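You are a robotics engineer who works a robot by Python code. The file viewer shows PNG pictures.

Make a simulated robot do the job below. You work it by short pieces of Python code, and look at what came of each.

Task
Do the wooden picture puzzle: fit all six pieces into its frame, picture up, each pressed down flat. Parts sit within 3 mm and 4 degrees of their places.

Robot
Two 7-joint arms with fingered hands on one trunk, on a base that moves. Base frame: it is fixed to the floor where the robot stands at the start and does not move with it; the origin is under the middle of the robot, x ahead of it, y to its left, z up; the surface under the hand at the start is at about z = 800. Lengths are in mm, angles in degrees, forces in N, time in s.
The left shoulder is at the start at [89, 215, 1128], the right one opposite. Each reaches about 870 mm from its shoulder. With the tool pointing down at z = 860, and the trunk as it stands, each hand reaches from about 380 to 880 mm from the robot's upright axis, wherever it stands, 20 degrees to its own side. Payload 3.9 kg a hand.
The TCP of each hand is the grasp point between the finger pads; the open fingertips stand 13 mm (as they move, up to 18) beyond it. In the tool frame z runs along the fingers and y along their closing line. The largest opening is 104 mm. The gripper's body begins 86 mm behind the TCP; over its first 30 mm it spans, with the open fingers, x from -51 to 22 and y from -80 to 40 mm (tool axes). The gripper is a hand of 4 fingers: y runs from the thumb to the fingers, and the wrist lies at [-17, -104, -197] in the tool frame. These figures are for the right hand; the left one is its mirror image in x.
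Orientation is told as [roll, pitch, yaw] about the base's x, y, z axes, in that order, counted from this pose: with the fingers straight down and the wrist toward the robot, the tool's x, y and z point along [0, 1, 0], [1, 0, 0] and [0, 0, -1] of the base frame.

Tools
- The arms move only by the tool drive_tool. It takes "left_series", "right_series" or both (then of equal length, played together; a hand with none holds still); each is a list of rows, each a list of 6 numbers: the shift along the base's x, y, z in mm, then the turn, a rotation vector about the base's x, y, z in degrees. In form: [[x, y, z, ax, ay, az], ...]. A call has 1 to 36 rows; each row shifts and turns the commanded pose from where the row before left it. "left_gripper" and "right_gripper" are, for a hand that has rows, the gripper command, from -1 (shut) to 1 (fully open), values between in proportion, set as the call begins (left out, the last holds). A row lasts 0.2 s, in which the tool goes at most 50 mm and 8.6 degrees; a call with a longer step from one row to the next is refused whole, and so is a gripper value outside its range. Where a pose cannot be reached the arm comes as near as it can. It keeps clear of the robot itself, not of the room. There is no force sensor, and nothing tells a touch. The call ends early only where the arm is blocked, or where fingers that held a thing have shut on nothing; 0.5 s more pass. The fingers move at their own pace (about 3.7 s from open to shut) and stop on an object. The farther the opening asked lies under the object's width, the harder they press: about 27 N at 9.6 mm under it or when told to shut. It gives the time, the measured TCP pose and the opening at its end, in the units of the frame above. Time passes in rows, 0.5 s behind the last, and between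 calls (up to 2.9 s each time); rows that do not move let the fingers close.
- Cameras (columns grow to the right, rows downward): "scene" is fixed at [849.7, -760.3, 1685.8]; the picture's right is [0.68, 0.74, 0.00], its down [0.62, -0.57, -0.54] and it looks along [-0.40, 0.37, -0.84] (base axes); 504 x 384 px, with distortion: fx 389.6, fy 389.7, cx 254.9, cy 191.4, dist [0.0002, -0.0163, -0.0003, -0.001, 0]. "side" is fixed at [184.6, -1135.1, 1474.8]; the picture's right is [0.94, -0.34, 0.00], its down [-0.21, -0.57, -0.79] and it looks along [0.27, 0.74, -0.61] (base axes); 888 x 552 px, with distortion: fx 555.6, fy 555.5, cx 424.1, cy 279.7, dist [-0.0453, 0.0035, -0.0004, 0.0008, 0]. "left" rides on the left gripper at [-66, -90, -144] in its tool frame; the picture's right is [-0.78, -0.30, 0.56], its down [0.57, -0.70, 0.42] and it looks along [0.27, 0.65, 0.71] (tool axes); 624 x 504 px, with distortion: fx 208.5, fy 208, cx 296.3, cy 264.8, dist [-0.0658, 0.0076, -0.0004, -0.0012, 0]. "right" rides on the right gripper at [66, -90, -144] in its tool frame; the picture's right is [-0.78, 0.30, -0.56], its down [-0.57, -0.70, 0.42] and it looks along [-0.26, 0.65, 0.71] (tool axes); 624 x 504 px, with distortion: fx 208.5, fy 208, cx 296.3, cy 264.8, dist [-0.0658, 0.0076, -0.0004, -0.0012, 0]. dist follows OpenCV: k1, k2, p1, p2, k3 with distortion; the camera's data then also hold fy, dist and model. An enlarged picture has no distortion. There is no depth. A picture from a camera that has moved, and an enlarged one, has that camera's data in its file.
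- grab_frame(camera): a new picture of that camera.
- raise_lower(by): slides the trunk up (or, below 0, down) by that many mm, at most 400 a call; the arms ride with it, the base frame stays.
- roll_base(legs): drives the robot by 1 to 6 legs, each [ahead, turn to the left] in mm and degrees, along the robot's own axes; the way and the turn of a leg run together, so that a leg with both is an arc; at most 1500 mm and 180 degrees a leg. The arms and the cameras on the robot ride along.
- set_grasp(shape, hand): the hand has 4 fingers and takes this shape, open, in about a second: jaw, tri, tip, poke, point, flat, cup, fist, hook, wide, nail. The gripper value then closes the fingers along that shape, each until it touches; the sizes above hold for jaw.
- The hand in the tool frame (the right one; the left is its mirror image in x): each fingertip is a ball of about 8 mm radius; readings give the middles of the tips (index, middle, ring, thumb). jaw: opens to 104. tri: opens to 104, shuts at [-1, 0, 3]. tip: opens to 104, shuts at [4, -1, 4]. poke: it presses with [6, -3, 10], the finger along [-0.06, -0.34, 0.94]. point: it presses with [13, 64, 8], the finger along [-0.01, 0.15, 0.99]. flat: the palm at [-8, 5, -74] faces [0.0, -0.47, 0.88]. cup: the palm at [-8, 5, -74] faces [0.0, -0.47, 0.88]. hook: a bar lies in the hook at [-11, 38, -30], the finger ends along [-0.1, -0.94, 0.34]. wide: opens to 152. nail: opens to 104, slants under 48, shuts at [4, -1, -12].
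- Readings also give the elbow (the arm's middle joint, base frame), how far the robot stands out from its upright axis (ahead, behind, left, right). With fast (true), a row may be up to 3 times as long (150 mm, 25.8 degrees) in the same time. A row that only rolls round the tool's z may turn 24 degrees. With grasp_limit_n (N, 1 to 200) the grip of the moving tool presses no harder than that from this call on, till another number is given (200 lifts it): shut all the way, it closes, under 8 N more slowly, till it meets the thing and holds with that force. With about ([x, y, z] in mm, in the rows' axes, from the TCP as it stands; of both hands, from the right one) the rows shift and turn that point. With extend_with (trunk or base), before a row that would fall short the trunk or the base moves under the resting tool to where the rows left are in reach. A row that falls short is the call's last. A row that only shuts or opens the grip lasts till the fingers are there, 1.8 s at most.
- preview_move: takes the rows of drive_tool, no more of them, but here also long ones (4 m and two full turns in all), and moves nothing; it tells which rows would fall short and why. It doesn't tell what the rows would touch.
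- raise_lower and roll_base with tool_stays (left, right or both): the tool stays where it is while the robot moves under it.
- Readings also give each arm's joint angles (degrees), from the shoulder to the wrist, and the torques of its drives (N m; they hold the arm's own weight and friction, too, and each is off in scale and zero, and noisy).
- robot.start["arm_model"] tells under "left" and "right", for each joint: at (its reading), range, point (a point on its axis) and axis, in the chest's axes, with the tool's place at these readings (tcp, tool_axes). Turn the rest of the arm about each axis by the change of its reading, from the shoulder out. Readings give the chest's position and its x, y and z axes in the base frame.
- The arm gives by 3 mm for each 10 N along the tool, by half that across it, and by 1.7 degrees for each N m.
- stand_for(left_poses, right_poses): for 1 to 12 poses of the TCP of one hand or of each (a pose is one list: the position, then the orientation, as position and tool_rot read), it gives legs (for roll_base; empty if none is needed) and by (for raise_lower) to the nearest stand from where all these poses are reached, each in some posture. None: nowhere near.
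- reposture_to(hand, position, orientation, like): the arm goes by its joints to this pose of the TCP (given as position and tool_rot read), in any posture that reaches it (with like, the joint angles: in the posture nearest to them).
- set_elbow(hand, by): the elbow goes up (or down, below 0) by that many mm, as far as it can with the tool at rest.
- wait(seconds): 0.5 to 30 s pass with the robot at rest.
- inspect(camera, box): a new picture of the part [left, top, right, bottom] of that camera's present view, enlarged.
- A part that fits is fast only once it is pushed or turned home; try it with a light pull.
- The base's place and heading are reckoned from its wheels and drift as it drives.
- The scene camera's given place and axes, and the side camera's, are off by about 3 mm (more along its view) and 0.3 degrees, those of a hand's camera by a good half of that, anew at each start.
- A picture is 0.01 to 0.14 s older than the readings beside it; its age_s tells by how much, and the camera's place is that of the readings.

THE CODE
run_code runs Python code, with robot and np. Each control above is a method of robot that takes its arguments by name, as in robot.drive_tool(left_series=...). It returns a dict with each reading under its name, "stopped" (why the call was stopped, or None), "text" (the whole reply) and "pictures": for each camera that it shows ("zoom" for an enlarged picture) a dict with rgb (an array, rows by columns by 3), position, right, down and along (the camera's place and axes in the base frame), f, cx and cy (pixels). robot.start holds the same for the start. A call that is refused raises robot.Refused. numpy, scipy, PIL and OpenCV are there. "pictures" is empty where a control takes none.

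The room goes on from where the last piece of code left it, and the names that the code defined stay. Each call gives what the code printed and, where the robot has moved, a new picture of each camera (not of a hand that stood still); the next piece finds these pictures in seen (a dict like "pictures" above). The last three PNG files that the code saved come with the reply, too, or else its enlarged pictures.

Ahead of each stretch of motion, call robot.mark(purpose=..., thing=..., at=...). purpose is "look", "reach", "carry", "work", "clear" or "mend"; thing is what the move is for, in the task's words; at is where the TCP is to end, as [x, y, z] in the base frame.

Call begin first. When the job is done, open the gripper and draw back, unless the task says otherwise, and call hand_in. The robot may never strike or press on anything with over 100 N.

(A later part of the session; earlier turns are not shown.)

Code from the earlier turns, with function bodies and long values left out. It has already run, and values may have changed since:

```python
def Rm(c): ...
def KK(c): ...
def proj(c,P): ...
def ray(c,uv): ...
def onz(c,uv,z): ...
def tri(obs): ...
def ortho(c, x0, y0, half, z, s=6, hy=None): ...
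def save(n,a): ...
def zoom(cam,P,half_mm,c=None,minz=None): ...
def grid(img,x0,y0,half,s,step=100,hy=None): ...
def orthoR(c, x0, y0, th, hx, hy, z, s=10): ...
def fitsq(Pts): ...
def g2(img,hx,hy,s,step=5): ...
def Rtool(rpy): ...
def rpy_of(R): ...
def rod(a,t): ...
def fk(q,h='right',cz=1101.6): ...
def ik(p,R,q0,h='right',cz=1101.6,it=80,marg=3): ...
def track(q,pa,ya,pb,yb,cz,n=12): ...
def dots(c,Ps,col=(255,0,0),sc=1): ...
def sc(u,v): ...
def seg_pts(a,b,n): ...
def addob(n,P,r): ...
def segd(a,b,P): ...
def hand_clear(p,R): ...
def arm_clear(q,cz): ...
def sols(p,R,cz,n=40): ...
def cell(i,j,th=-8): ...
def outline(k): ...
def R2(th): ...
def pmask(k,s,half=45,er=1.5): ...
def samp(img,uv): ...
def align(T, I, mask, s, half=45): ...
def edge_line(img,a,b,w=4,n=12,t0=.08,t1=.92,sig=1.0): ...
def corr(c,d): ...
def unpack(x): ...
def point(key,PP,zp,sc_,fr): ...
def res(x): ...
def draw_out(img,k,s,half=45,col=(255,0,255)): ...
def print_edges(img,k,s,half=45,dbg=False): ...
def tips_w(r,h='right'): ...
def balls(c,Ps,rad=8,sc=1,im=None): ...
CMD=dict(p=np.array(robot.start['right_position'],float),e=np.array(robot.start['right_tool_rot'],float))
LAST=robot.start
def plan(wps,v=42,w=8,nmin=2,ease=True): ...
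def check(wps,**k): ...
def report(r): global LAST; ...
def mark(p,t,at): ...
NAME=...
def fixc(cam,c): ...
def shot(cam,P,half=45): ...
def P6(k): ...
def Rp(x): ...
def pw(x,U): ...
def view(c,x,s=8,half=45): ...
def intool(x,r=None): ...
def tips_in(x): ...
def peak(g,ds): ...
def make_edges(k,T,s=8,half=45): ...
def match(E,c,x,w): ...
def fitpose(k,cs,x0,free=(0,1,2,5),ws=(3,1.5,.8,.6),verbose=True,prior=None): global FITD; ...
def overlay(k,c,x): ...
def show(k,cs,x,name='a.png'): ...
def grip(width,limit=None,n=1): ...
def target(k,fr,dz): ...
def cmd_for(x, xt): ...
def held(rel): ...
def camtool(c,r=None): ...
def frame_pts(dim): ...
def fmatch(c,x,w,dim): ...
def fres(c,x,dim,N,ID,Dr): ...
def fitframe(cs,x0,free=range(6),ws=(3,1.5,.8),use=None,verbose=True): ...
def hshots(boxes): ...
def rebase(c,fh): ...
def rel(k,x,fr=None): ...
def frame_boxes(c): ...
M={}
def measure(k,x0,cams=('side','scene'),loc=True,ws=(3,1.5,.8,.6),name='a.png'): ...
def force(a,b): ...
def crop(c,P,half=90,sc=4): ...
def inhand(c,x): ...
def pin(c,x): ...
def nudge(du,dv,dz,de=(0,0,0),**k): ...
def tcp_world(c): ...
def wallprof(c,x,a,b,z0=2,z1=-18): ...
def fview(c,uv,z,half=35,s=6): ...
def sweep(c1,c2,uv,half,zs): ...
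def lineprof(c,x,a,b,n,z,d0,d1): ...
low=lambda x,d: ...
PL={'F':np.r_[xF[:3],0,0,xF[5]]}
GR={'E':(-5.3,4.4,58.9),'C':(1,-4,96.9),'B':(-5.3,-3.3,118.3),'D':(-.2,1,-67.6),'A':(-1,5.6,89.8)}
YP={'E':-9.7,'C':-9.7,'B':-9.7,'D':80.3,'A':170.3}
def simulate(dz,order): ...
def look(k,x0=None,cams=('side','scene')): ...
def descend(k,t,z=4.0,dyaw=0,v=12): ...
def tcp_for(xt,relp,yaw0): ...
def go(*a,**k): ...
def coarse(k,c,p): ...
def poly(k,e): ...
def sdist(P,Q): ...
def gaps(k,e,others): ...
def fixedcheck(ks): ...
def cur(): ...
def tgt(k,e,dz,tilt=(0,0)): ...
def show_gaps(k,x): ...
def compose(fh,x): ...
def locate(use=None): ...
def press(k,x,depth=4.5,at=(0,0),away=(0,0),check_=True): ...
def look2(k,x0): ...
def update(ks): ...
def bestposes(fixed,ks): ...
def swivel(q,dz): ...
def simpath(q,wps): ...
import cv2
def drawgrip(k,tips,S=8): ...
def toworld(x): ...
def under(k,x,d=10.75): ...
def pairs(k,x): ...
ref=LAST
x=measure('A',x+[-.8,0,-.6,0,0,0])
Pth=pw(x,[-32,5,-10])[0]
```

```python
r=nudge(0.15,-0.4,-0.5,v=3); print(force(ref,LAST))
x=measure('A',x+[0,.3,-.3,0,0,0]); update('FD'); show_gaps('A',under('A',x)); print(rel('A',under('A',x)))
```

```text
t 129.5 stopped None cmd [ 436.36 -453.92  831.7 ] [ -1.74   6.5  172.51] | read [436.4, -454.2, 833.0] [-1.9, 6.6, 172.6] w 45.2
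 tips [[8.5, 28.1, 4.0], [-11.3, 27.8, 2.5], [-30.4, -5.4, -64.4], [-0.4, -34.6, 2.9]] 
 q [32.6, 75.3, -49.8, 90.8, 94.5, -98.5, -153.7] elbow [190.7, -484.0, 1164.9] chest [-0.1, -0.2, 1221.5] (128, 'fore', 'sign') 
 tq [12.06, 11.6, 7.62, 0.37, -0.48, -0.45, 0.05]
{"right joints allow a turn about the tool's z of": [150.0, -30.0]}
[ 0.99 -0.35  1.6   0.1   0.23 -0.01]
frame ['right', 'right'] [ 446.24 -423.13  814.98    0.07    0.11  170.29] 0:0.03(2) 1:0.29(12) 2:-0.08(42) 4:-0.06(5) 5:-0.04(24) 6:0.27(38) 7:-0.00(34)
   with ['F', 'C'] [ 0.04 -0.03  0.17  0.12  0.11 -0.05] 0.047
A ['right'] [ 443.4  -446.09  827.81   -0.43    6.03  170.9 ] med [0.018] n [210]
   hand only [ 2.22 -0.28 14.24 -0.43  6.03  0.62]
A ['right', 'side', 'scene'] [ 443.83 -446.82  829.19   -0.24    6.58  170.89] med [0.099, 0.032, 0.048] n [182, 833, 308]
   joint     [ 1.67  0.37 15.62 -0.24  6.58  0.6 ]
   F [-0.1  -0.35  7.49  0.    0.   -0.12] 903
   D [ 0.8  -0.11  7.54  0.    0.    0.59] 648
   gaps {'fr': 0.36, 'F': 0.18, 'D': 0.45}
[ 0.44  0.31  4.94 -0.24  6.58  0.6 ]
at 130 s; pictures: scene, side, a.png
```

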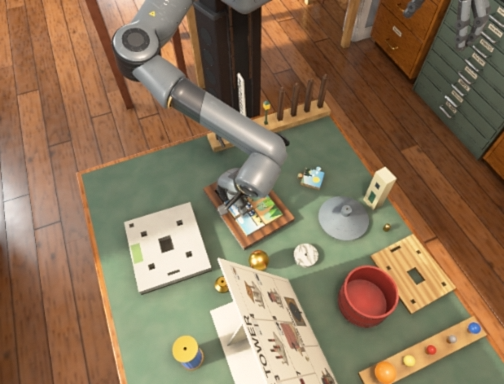

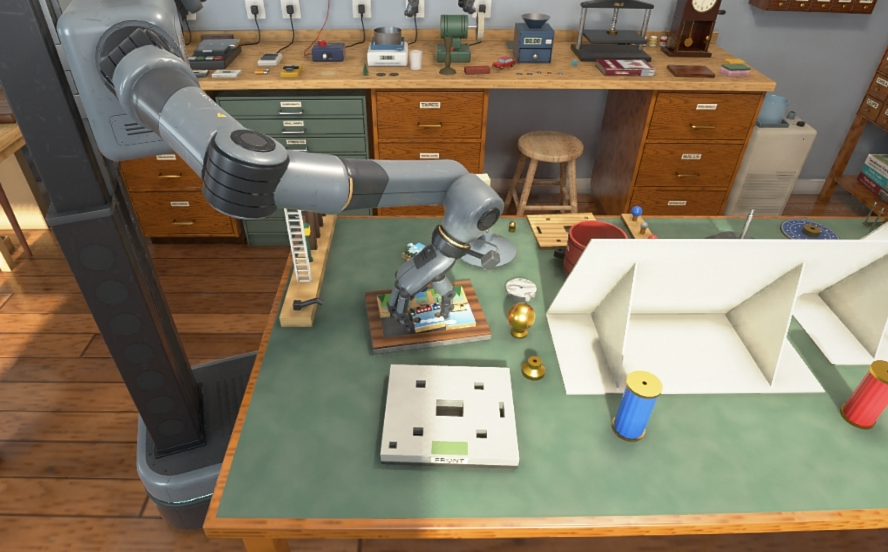

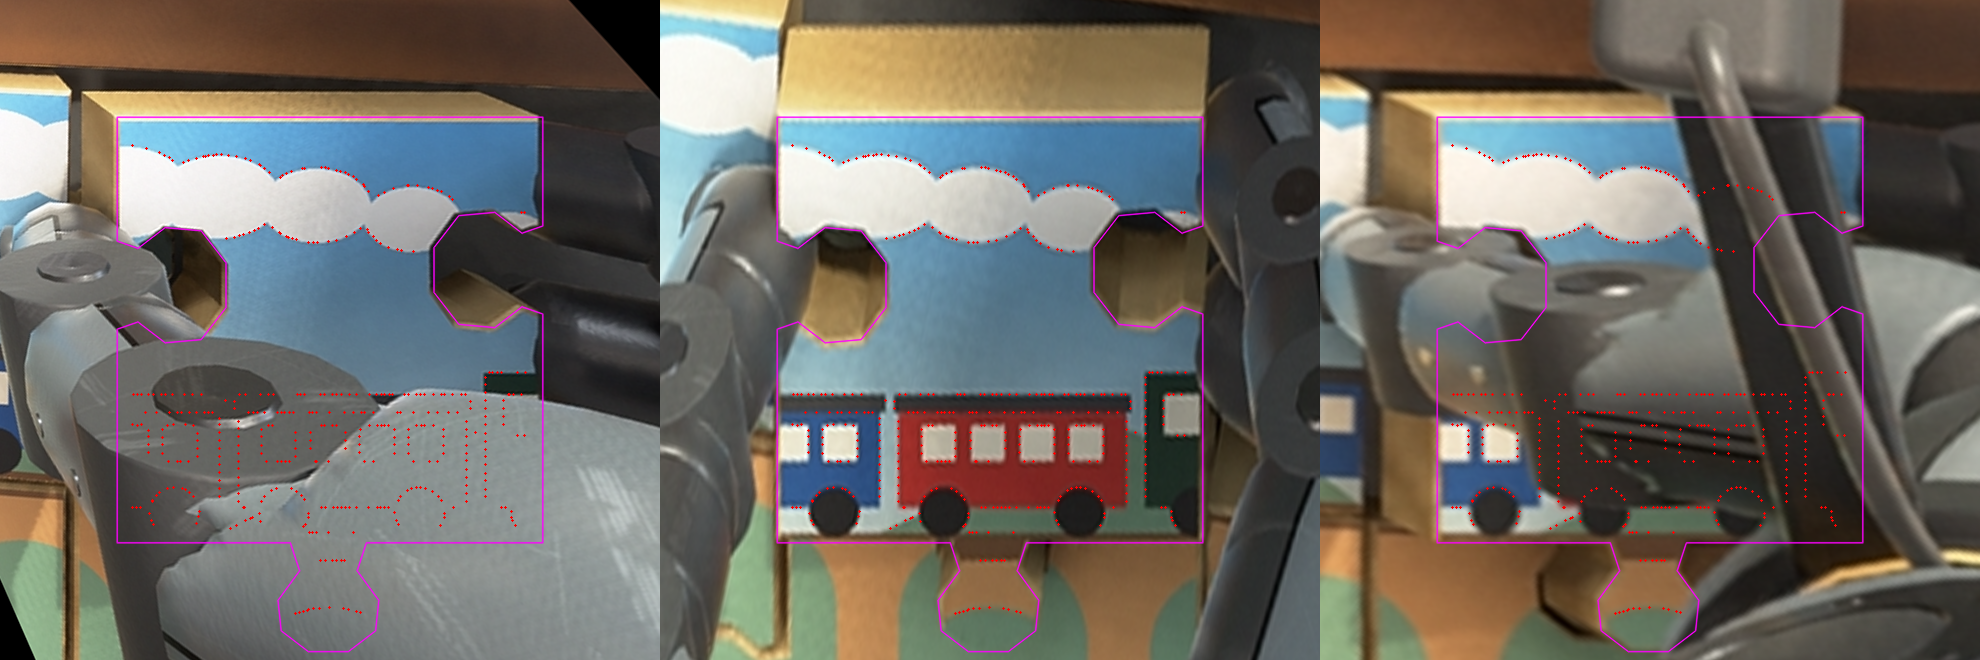

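```python
mark('clear',NAME['A'],CMD['p'])
grip(0,2); grip(60)
x1=tgt('A',(0.3,0,0.5),7.5)
save('b.png',np.hstack([shot('side',x1[:3],45)['rgb'][:503],shot('right',x1[:3],55)['rgb'][:503]]))
x=measure('A',x1); update('FD'); show_gaps('A',x)
```

```text
t 130.2 stopped None cmd [ 436.36 -453.92  831.7 ] [ -1.74   6.5  172.51] | read [436.3, -454.2, 833.0] [-1.9, 6.6, 172.6] w 45.0
 tips [[8.5, 28.1, 4.0], [-10.8, 28.0, 4.1], [-30.4, -5.6, -62.8], [-0.6, -35.3, 2.8]] 
 q [32.6, 75.4, -49.8, 90.8, 94.5, -98.5, -153.7] elbow [190.7, -484.0, 1164.9] chest [-0.2, -0.2, 1221.5] (128, 'fore', 'sign') 
 tq [12.27, 11.92, 8.07, 0.4, -0.46, -0.51, 0.1]
{"right joints allow a turn about the tool's z of": [150.0, -30.0]}
t 131.6 stopped None cmd [ 436.36 -453.92  831.7 ] [ -1.74   6.5  172.51] | read [436.5, -454.2, 832.9] [-1.9, 6.6, 172.6] w 61.8
 tips [[10.5, 37.7, 4.1], [-10.9, 37.1, 3.4], [-30.3, -6.8, -55.2], [0.4, -39.0, 3.4]] 
 q [32.6, 75.3, -49.9, 90.8, 94.5, -98.5, -153.8] elbow [189.3, -484.0, 1166.5] chest [-0.1, -0.2, 1221.4] (128, 'fore', 'sign') 
 tq [12.15, 11.42, 8.23, 0.5, -0.53, -0.51, 0.07]
{"right joints allow a turn about the tool's z of": [150.0, -30.0]}
frame ['right', 'right'] [ 446.2  -423.11  815.03    0.08    0.11  170.29] 0:0.05(2) 1:0.33(8) 2:-0.06(39) 4:-0.07(5) 5:-0.03(24) 6:0.27(38) 7:-0.01(34)
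   with ['F', 'C'] [ 0.06 -0.05  0.15  0.09  0.08 -0.03] 0.041
A ['right'] [ 445.31 -446.65  820.02   -0.15   -0.51  171.4 ] med [0.024] n [253]
   hand only [ 0.24 -0.06  6.45 -0.15 -0.51  1.11]
A ['right', 'side', 'scene'] [ 445.6  -447.19  821.05    0.09   -0.04  171.34] med [0.081, 0.033, 0.059] n [252, 833, 330]
   joint     [-0.14  0.43  7.48  0.09 -0.04  1.05]
   F [-0.16 -0.33  7.49  0.    0.    0.  ] 884
   D [ 0.81 -0.09  7.54  0.    0.    0.61] 610
   gaps {'fr': 0.04, 'F': 0.34, 'D': 0.47}
at 132 s; pictures: scene, right, side, b.png, a.png
```

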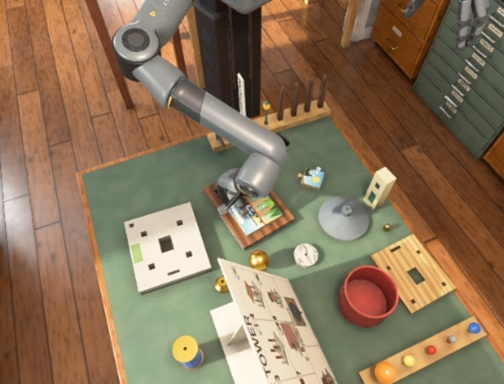

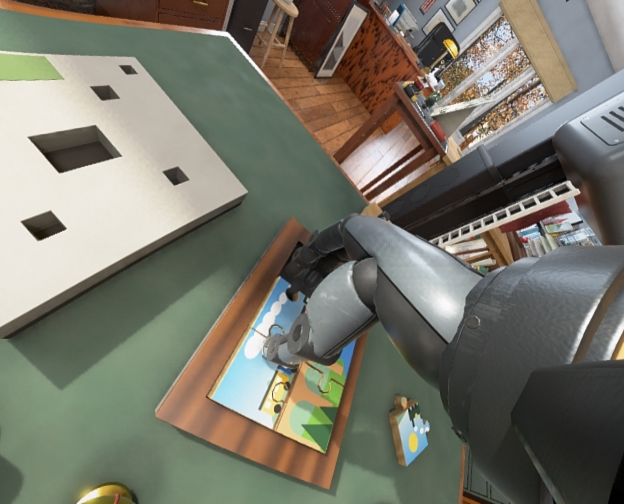

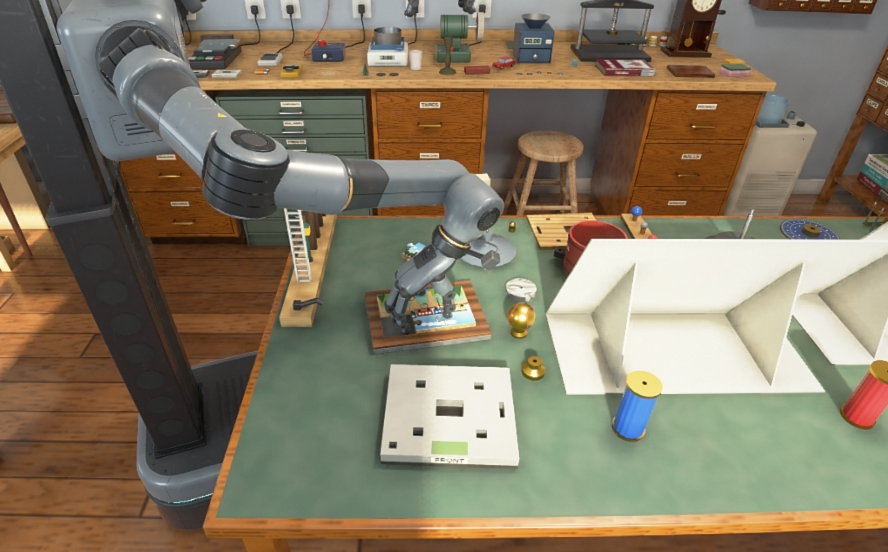

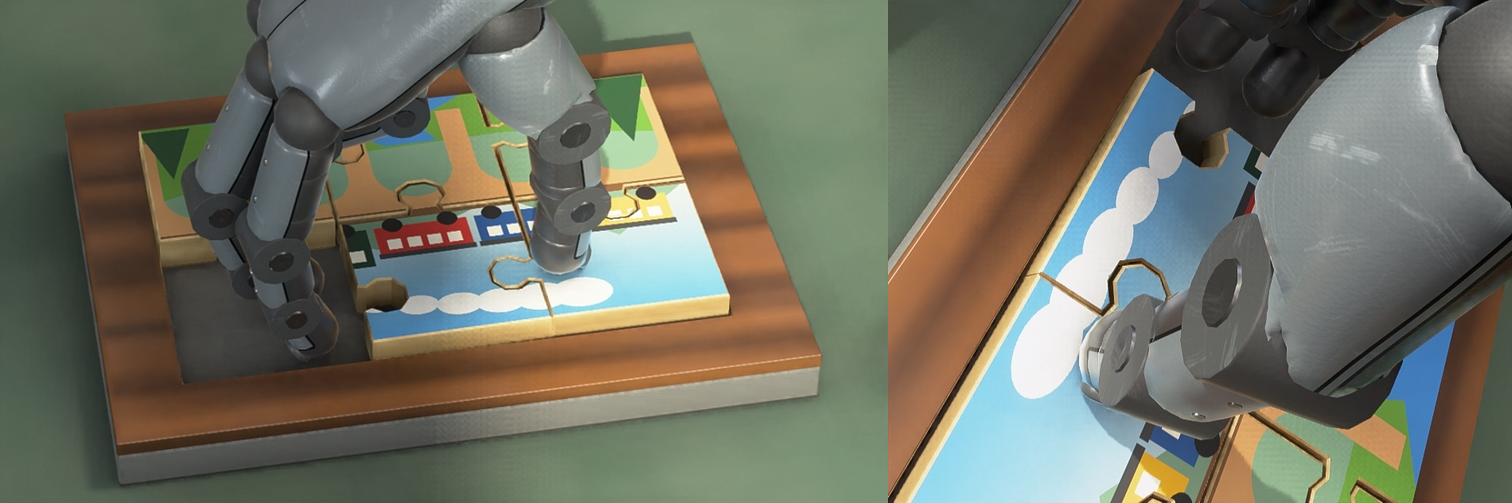

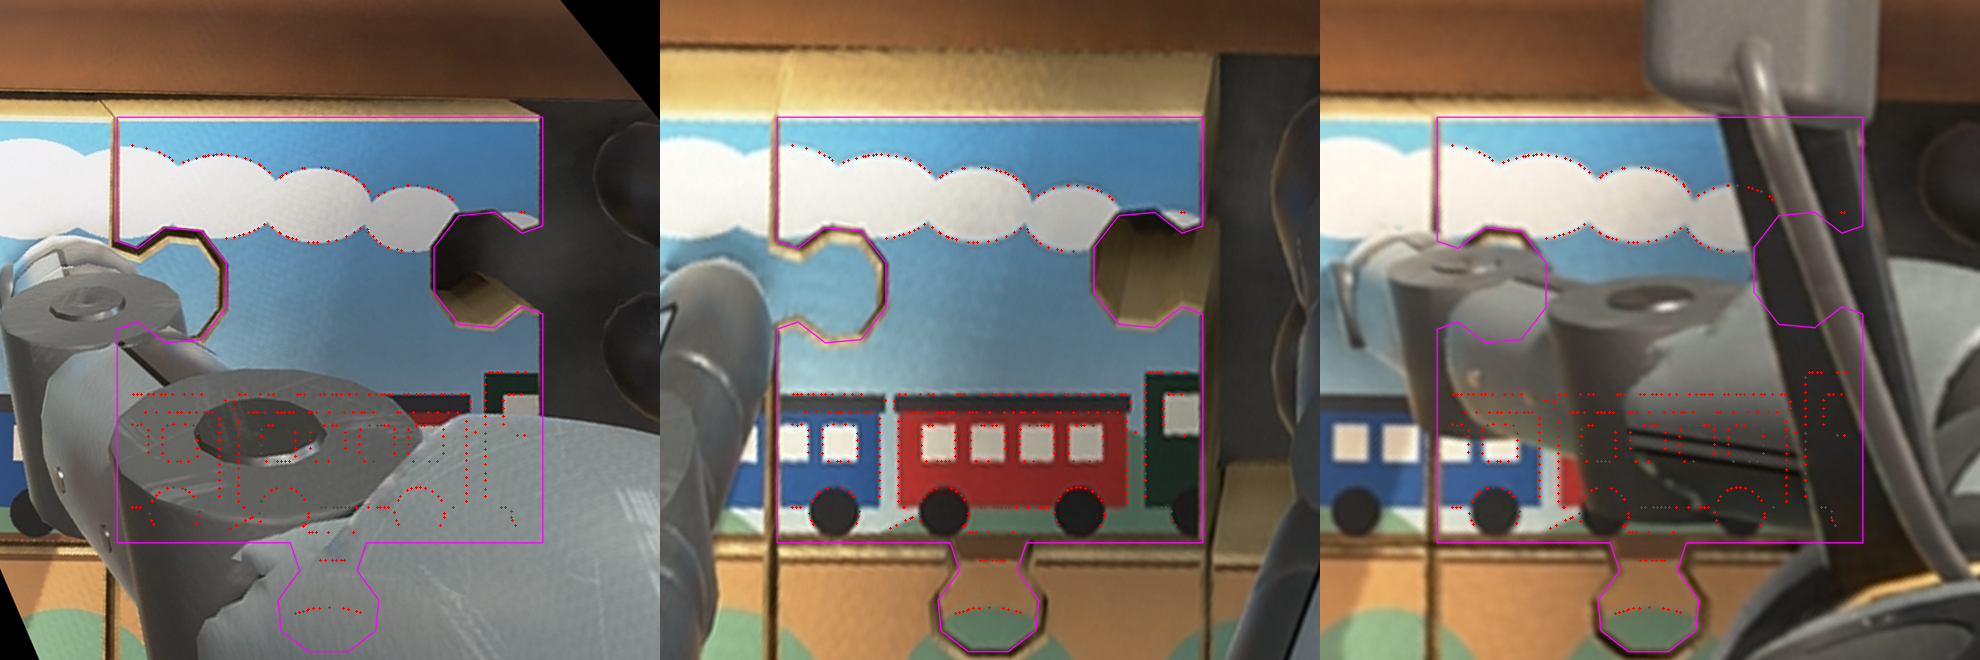

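```python
PL['A']=np.r_[x[:3],0,0,x[5]]; update('EC'); print(cur())
al=bestposes(cur(),'B'); print(gaps('B',al['B'],al))
def drawall(al,ctr=(40,15),S=11):
    im=np.full((1000,1100,3),255,np.uint8); f=lambda P:(((np.array(P)[...,:2]-ctr)*[S,-S]+[550,500])*16).round().astype(np.int32)
    for n in al: cv2.polylines(im,[f(poly(n,np.array(al[n],float)))],True,(255,0,0) if n=='B' else (0,0,0),1,cv2.LINE_AA,4)
    cv2.polylines(im,[f([[-81.65,-54.55],[81.65,-54.55],[81.65,54.55],[-81.65,54.55]])],True,(0,0,255),1,cv2.LINE_AA,4)
    return im
save('a.png',drawall(al))
```

```text
E [ 0.91 -0.3   7.57  0.    0.    0.17] 200
   C [ 0.13 -0.42  7.49  0.    0.    0.23] 854
{'F': array([-0.16, -0.33,  0.  ]), 'E': array([ 0.9 , -0.26,  0.16]), 'C': array([ 0.13, -0.42,  0.23]), 'D': array([ 0.81, -0.09,  0.61]), 'A': array([-0.14,  0.43,  1.05])}
{'B': ([0.73, 0.71, -0.0], 0.19)}
{'fr': np.float64(0.23965641079625044), 'A': np.float64(0.19095120731465273), 'E': np.float64(0.20671601927980052)}
at 132 s; pictures: a.png
```

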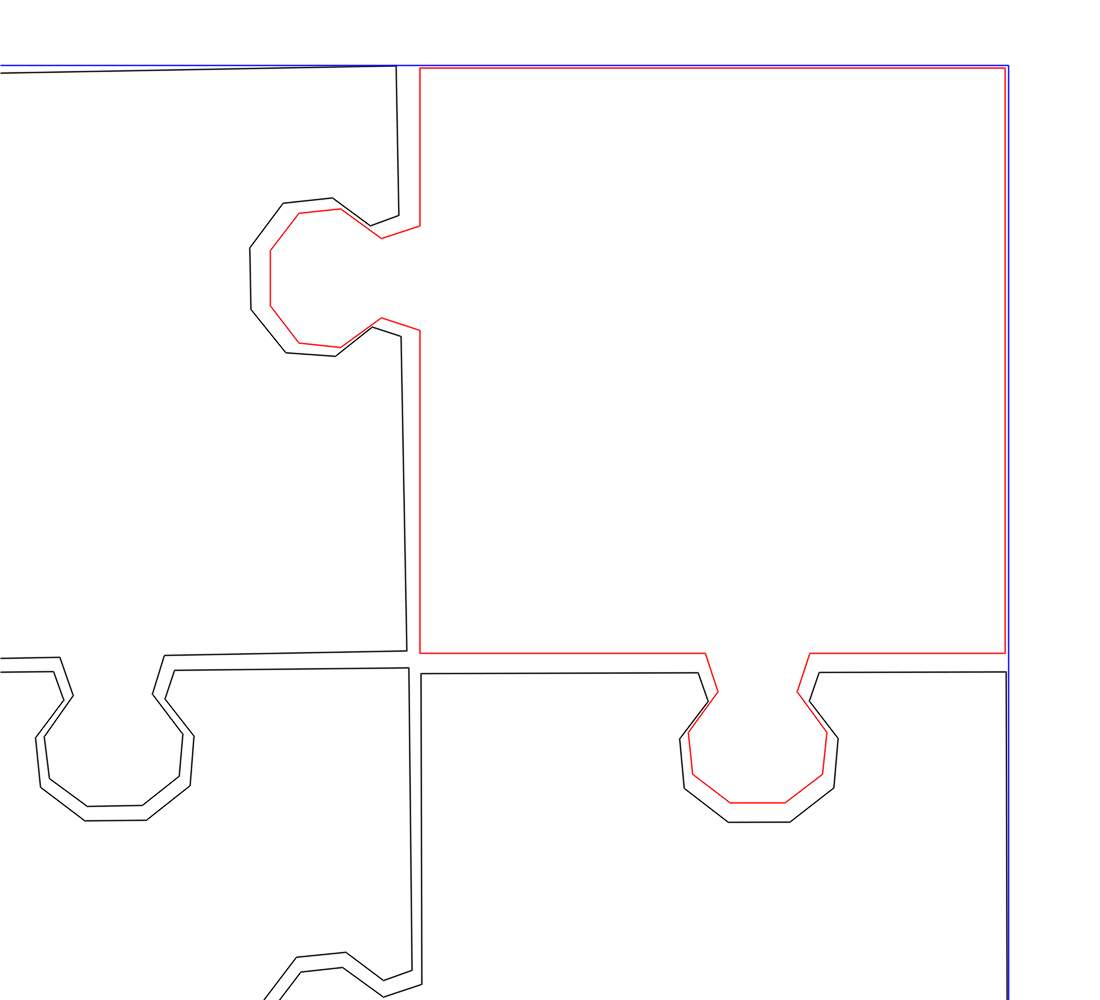

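```python
ref=press('A',x,at=(0,-9.5),away=(0,0))
save('b.png',np.hstack([shot('side',x[:3],45)['rgb'][:503],shot('right',x[:3],55)['rgb'][:503]]))
update('AFDCE')
```

```text
t 132.9 stopped None cmd [ 442.55 -439.85  841.55] [  0.     0.   172.51] | read [442.0, -440.6, 842.1] [-0.2, 0.0, 172.7] w 61.8
 tips [[10.5, 37.7, 4.1], [-10.6, 38.2, 4.0], [-30.0, -6.9, -53.9], [0.4, -39.0, 3.4]] 
 q [37.8, 69.7, -51.7, 84.8, 95.3, -107.3, -151.8] elbow [217.1, -468.6, 1155.5] chest [-0.2, -0.1, 1221.5] (124, 'fore', 'sign') 
 tq [13.78, 10.91, 8.21, 0.94, -0.52, -0.65, 0.08]
{"right joints allow a turn about the tool's z of": [140.0, -30.0]}
t 135.6 stopped None cmd [ 442.55 -439.85  832.55] [  0.     0.   172.51] | read [443.7, -440.4, 837.0] [0.1, 0.0, 172.8] w 21.5
 tips [[8.0, 18.3, 4.3], [-10.3, 18.0, 4.2], [-30.0, -6.9, -53.9], [-0.1, -19.2, 2.9]] 
 q [37.7, 68.9, -52.0, 84.0, 94.6, -107.0, -152.0] elbow [218.6, -468.8, 1151.3] chest [-1.9, 1.5, 1222.5] (123, 'fore', 'sign') 
 tq [11.04, 6.97, 5.14, 0.64, -0.11, 0.86, -0.16]
{"right joints allow a turn about the tool's z of": [140.0, -30.0]}
force [-2.11 -0.86 12.76 -0.04 -0.21 -0.04]
   A [-0.15  0.51  7.48  0.    0.    1.05] 720
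   F [-0.16 -0.33  7.49  0.    0.   -0.01] 1145
   D [ 0.8  -0.06  7.54  0.    0.    0.64] 515
   C [ 0.1  -0.39  7.49  0.    0.    0.31] 944
   E [ 0.91 -0.27  7.57  0.    0.    0.17] 356
at 136 s; pictures: scene, right, side, b.png
```

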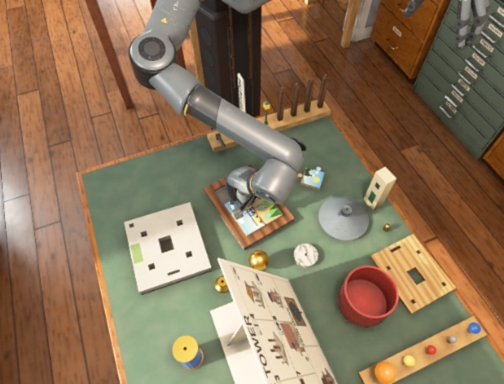

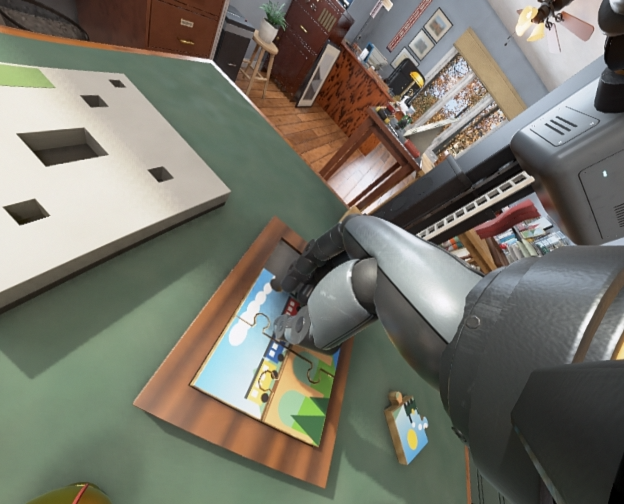

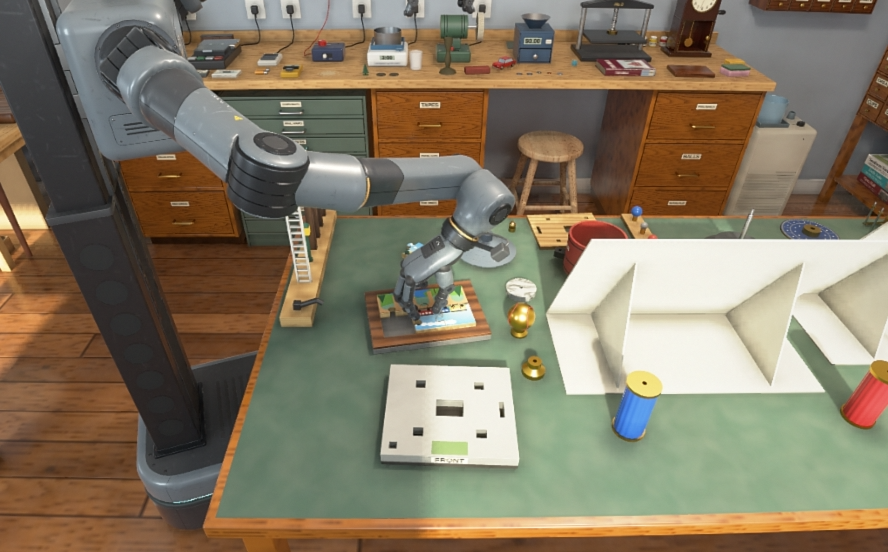

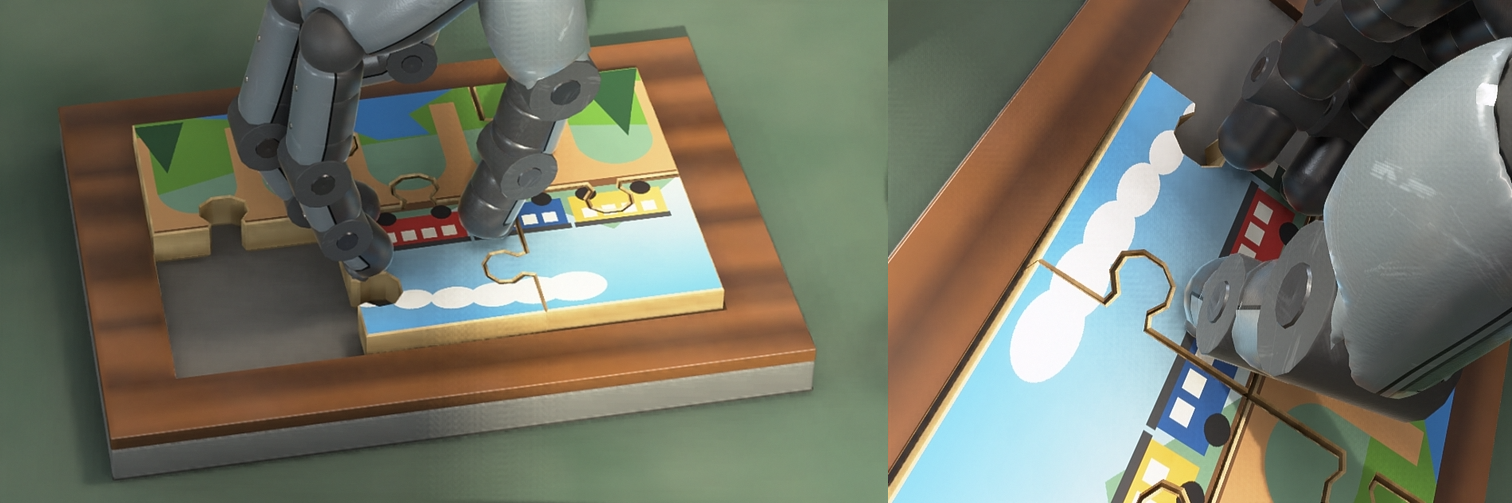

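```python
k='B'
xb=fitpose('B',[shot(c,P6('B')[:3],55) for c in ('side','scene')],P6('B')); print(P6('B'),xb)
GR['B']=(4.1,-6.0,29.3); YP['B']=-99.7
g=np.r_[pw(P6('B'),GR['B'][:2])[0]+[-0.7,0.3,1.7+2.7],0,0,GR['B'][2]]; print(g)
p0=np.r_[CMD['p'],CMD['e']]
W=[p0+[0,0,16,0,0,0],[455,-405,866,0,0,150],[492,-280,866,0,0,55],g+[0,0,24,0,0,0]]
check(W)
q=simpath(np.array(LAST['right_joint angles']),W+[g])
sv=dict(CMD); CMD['p']=g[:3].copy(); CMD['e']=g[3:].copy()
pb=np.array([389.3,-434.5,832,0,5,-99.7])
W2=[g+[0,0,20,0,0,0],[480,-300,864,0,0,0],[410,-415,864,0,4,-85],pb+[0,0,10,0,0,0],pb]
q2=simpath(q,W2)
for dz in (30,60): print(dz); simpath(swivel(q,dz),W2)
CMD.update(sv); print(CMD, robot.start['arm_model']['right']['range'])
```

```text
B ['side', 'scene'] [ 507.04 -233.43  808.98    0.      0.    -61.65] med [0.045, 0.043] n [173, 584]
[ 507.06 -233.46  809.07    0.      0.    -61.67] [ 507.04 -233.43  808.98    0.      0.    -61.65]
[ 503.02 -239.62  813.47    0.      0.     29.3 ]
21 rows; hand (37, 'fing', 'cone') arm (69, 'fore', 'ladder') ik 0.2 q [ 15.  75. -47. 121.  41. -37.  30.] elbow [ 141. -492. 1138.]
every row is in reach
right fingertips at the last pose, as now bent (base frame): [[516.0, -224.0, 833.0], [525.0, -241.0, 833.0], [512.0, -269.0, 891.0], [487.0, -249.0, 834.0]]
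   (23, 'fing', 'cone') (63, 'fore', 'ladder') 0.3 [ 14.  72. -49. 118.  39. -36.  30.] [ 141. -486. 1122.]
   (27, 'fing', 'cone') (43, 'fore', 'ladder') 0.3 [  -9.   57.  -18.  121.   24. -107.  129.] [  58. -461. 1058.]
30
   (27, 'fing', 'cone') (51, 'fore', 'ladder') 0.2 [ -1.  78. -33. 124.  40. -96. 144.] [  92. -501. 1145.]
60
   (27, 'fing', 'cone') (54, 'fore', 'ladder') 0.3 [ 19.  90. -58. 126.  49. -87. 153.] [ 128. -507. 1211.]
{'p': array([ 442.55, -439.85,  832.55]), 'e': array([  0.  ,   0.  , 172.51])} [[-66.0, 170.0], [-23.0, 147.0], [-147.0, 147.0], [2.0, 144.0], [-164.0, 164.0], [-115.0, 115.0], [-172.0, 172.0]]
at 136 s; pictures: scene, side, 939_zoom.png, 940_zoom.png
```

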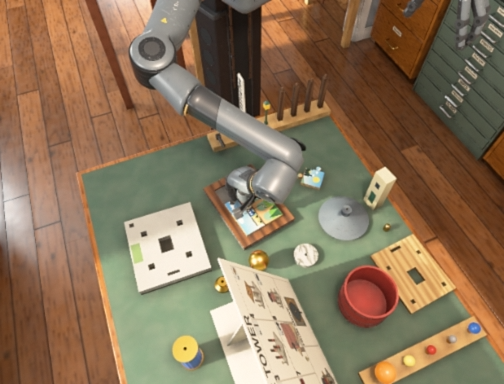

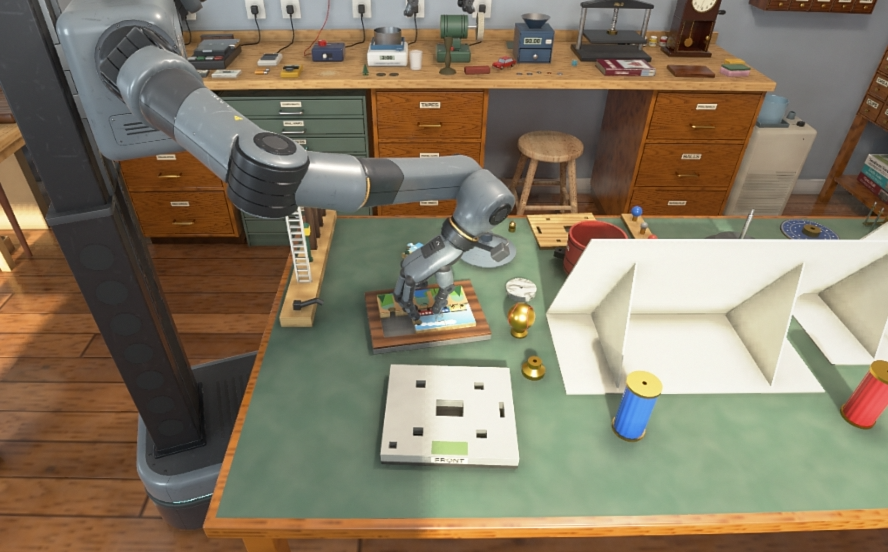

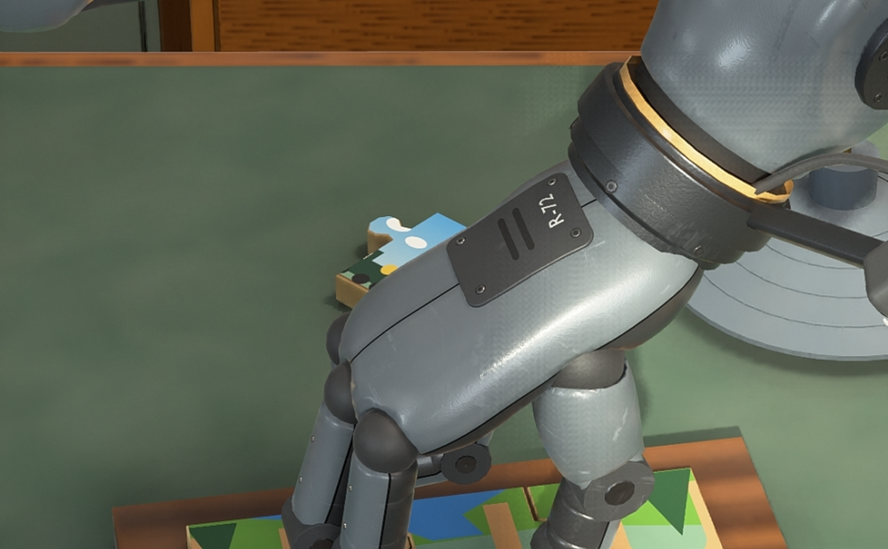

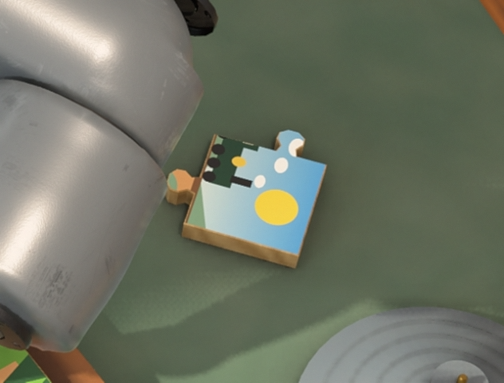

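```python
mark('clear',NAME['A'],W[0]); r=go([W[0]],v=10)
mark('reach',NAME['B'],g); r=go(W[1:],width=79)
t=look('B',P6('B')+[-0.7,0,1.5,0,0,0]); print(t)
fixedcheck('AFCDE')
```

```text
t 136.9 stopped None cmd [ 442.55 -439.85  848.55] [  0.     0.   172.51] | read [444.1, -438.6, 847.8] [-0.2, -0.1, 172.7] w 22.2
 tips [[8.0, 18.3, 4.3], [-10.3, 18.0, 4.2], [-30.0, -6.9, -53.9], [-0.1, -19.2, 2.9]] 
 q [37.9, 70.2, -51.1, 85.6, 95.7, -108.0, -151.3] elbow [215.9, -470.3, 1157.3] chest [0.0, 0.2, 1221.1] (128, 'fore', 'sign') 
 tq [13.64, 10.45, 7.86, 0.02, -0.54, -0.61, 0.04]
{"right joints allow a turn about the tool's z of": [140.0, -30.0]}
t 141.4 stopped None cmd [ 503.02 -239.62  837.47] [ 0.   0.  29.3] | read [503.9, -238.8, 835.7] [-0.3, 0.0, 29.3] w 79.3
 tips [[10.5, 46.7, 3.7], [-10.4, 47.1, 3.4], [-30.0, -6.9, -53.9], [-0.4, -47.9, 2.9]] 
 q [16.0, 74.6, -47.7, 120.8, 40.8, -37.8, 31.0] elbow [145.6, -488.8, 1134.9] chest [-0.1, 0.3, 1220.6] (68, 'fore', 'ladder') 
 tq [9.14, 9.09, 8.96, 3.33, -0.88, 0.76, 0.06]
{"right joints allow a turn about the tool's z of": [120.0, -200.0]}
B ['right'] [ 506.37 -234.39  809.47   -0.08    0.25  -61.55] med [0.027] n [572]
 piece in tool [  3.41   4.55  26.37  -0.09   0.46 -90.86]
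 tips in piece [[-7.9, 42.0, 22.7], [13.0, 42.7, 23.1], [4.4, -52.4, 23.4]] tcp [ 3.27 -4.54 26.39]
[ 3.27 -4.54 26.39]
frame ['scene', 'side'] [ 450.07 -420.11  813.57    0.      0.    170.27] 0:-0.14(27) 1:0.38(6) 2:0.02(63) 4:0.07(50) 5:-0.02(50) 6:0.28(65) 7:0.13(74)
A ['side', 'scene'] [ 445.59 -447.24  821.06    0.      0.    171.29] med [0.03, 0.041] n [833, 833]
    A [-0.14  0.48  7.48  0.    0.    1.01]
F ['side', 'scene'] [ 498.97 -455.55  821.06    0.      0.    170.27] med [0.03, 0.048] n [584, 583]
    F [-0.16 -0.33  7.49  0.    0.   -0.01]
C ['side', 'scene'] [ 507.85 -402.25  821.11    0.      0.    170.53] med [0.033, 0.065] n [580, 594]
    C [ 0.09 -0.37  7.54  0.    0.    0.25]
D ['side', 'scene'] [ 453.87 -393.24  821.08    0.      0.    170.88] med [0.032, 0.053] n [472, 472]
    D [ 0.81 -0.14  7.51  0.    0.    0.59]
E ['side', 'scene'] [ 400.58 -384.01  821.15    0.      0.    170.46] med [0.025, 0.034] n [554, 551]
    E [ 0.9  -0.24  7.58  0.    0.    0.17]
at 141 s; pictures: scene, right, side
```

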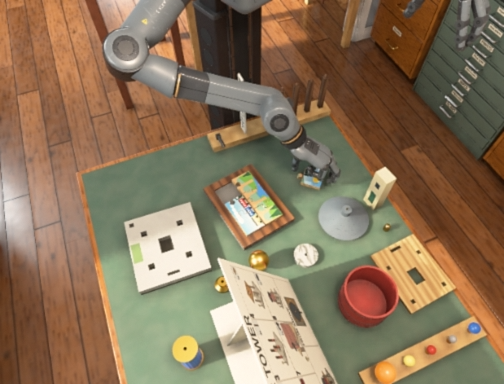

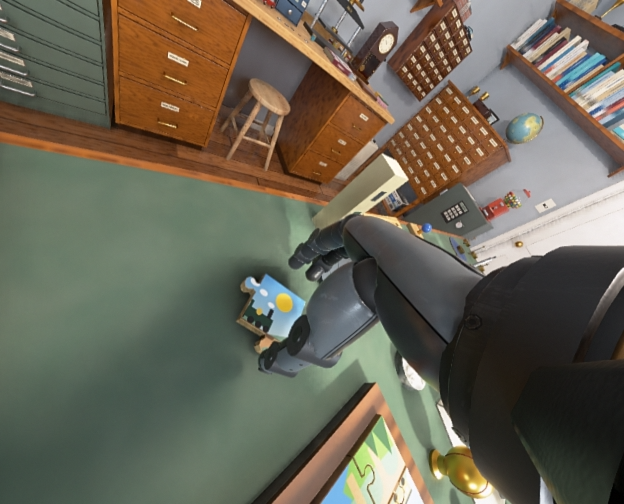

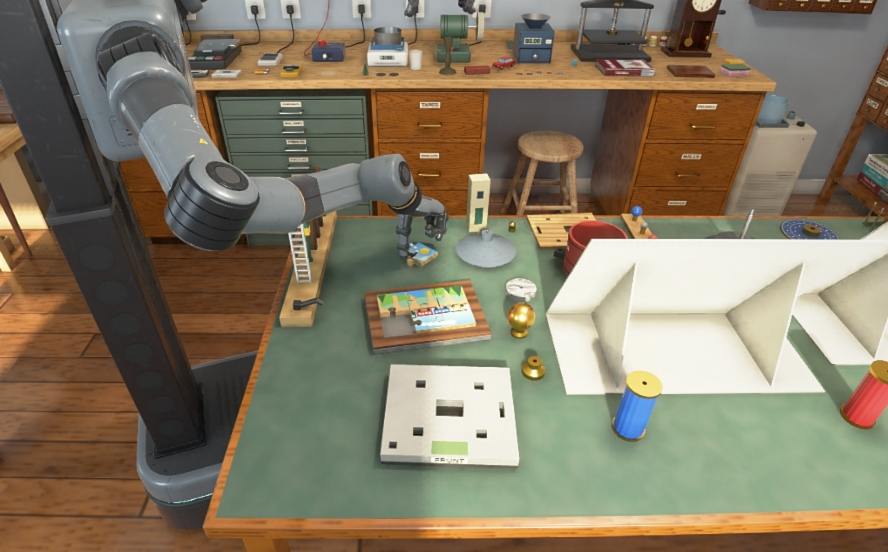

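View /workdir/runs/start0/a.png

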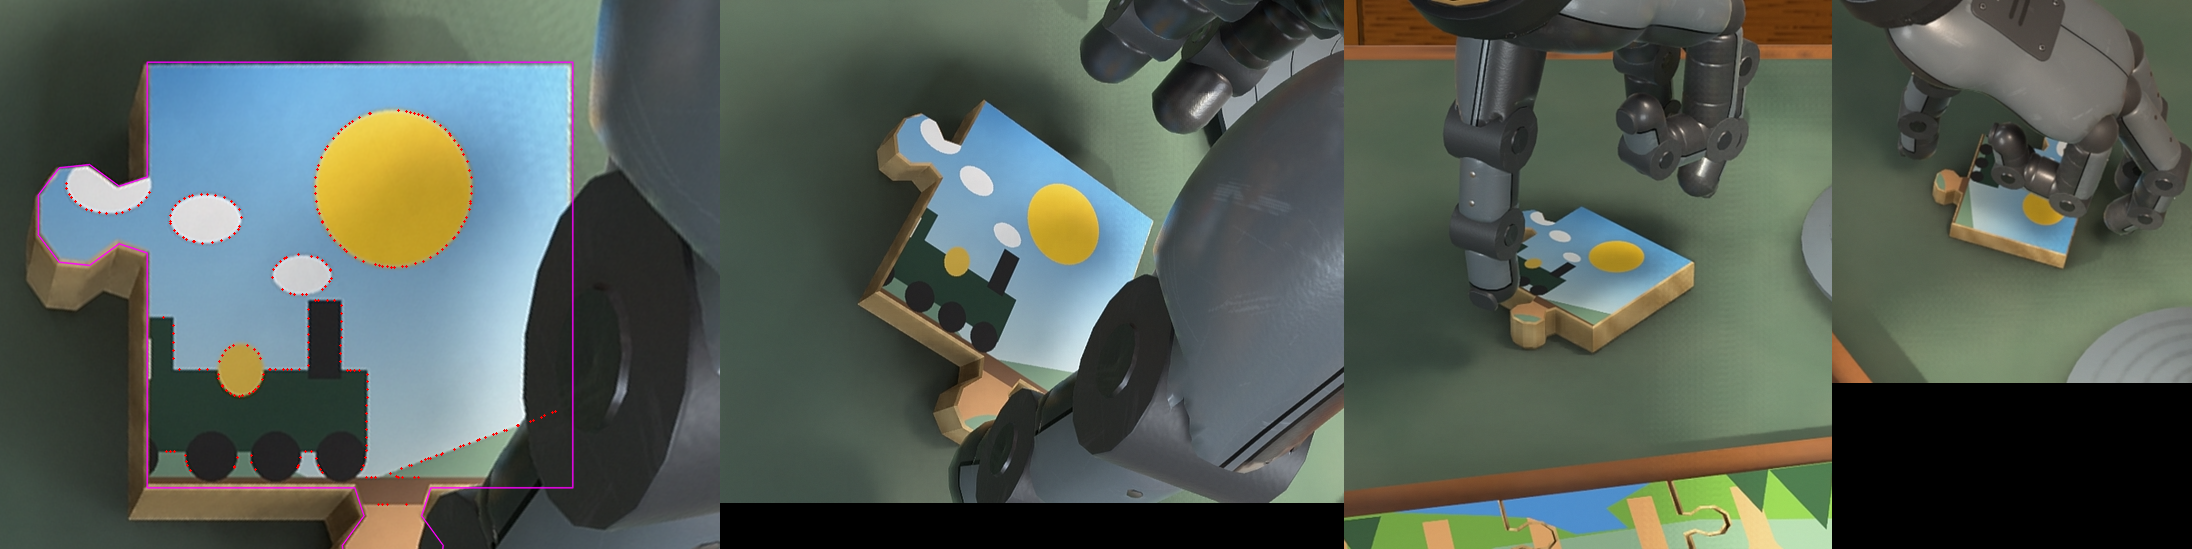

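```python
GR['B']=(3.8,-6.0,29.3); ref=LAST
r=descend('B',t,z=2.8); print(force(ref,LAST))
t=look('B',M['x']); print(t)
```

```text
t 142.5 stopped None cmd [ 501.99 -240.78  813.88] [ 0.   0.  29.3] | read [503.5, -241.5, 812.9] [-0.1, 0.0, 29.3] w 79.3
 tips [[10.5, 46.7, 3.7], [-10.4, 47.1, 3.4], [-30.0, -6.9, -53.9], [-0.4, -47.9, 2.9]] 
 q [14.7, 72.1, -48.9, 117.8, 38.5, -36.0, 30.3] elbow [142.4, -487.5, 1121.6] chest [-0.2, 0.3, 1220.6] (62, 'fore', 'ladder') 
 tq [9.98, 8.18, 8.42, 3.67, -0.99, 0.75, 0.11]
{"right joints allow a turn about the tool's z of": [110.0, -200.0]}
[-1.2  -2.14  0.96  0.37 -0.06  0.18]
B ['right'] [ 506.82 -234.07  811.01   -0.07    0.23  -61.58] med [0.028] n [544]
 piece in tool [  4.11   7.21   2.64  -0.06   0.3  -90.98]
 tips in piece [[-7.1, 39.4, -1.0], [13.8, 40.1, -0.6], [5.4, -55.0, -0.3]] tcp [ 4.22 -7.14  2.66]
[ 4.22 -7.14  2.66]
at 143 s; pictures: scene, right, side
```

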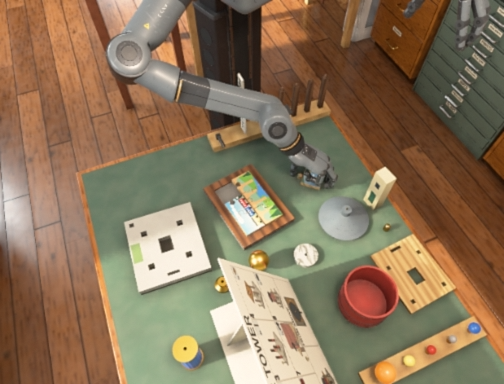

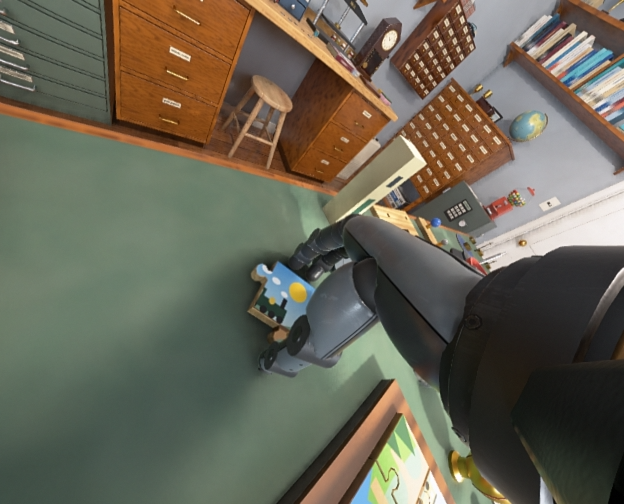

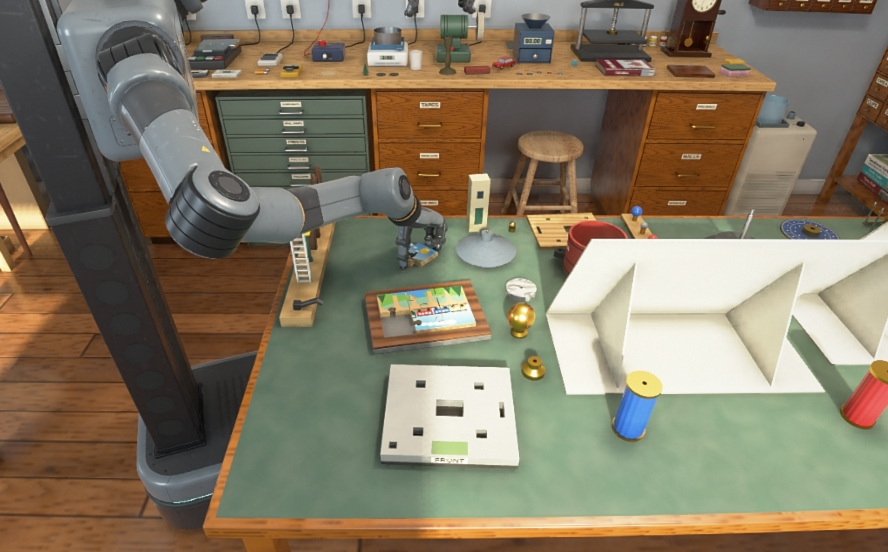

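View /workdir/runs/start0/a.png

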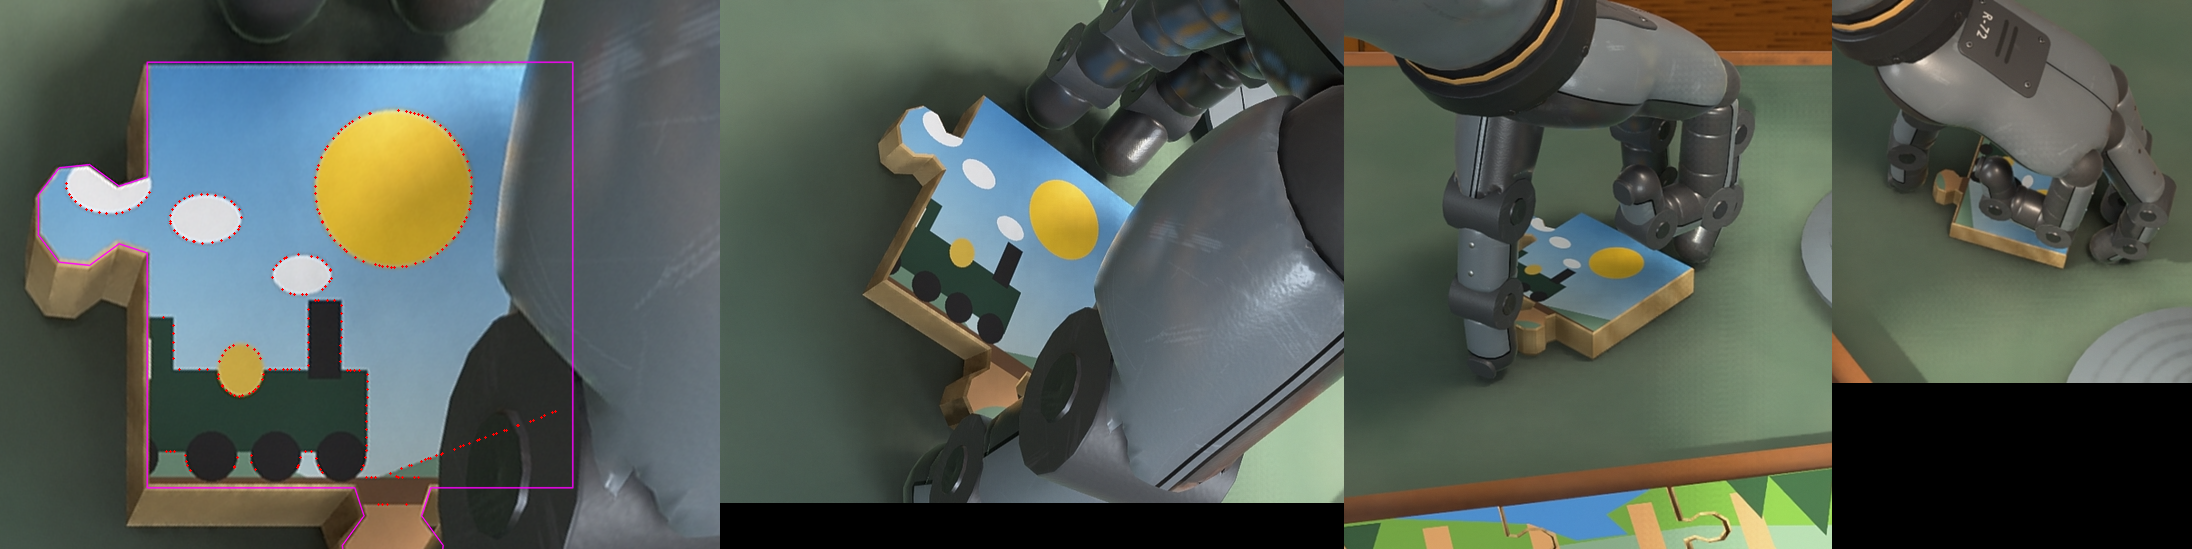

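```python
ref=LAST
r=grip(0,8,n=2); print(force(ref,LAST))
t=look2('B',M['x']); print(t)
```

```text
t 144.6 stopped None cmd [ 501.99 -240.78  813.88] [ 0.   0.  29.3] | read [503.4, -241.3, 813.1] [-0.1, 0.0, 29.3] w 62.1
 tips [[9.8, 39.3, 4.3], [-10.4, 38.2, 4.4], [-29.5, -6.4, -61.7], [-0.7, -40.2, 2.6]] 
 q [14.7, 72.1, -48.9, 117.8, 38.4, -36.0, 30.3] elbow [142.4, -487.5, 1121.6] chest [-0.2, 0.3, 1220.6] (62, 'fore', 'ladder') 
 tq [9.9, 8.51, 8.38, 3.37, -0.86, 0.7, 0.04]
{"right joints allow a turn about the tool's z of": [110.0, -200.0]}
[-0.01  0.76  0.36 -0.14 -0.1  -0.16]
B ['right'] [ 508.33 -232.84  811.17    0.18    0.    -61.11] med [0.029] n [531]
 piece in tool [  4.21   9.1    2.59   0.17   0.06 -90.49]
 tips in piece [[-5.8, 30.1, -1.8], [14.4, 29.2, -1.9], [5.3, -49.3, 0.1]] tcp [ 4.28 -9.06  2.62]
[ 4.28 -9.06  2.62]
at 145 s; pictures: scene, right, side
```

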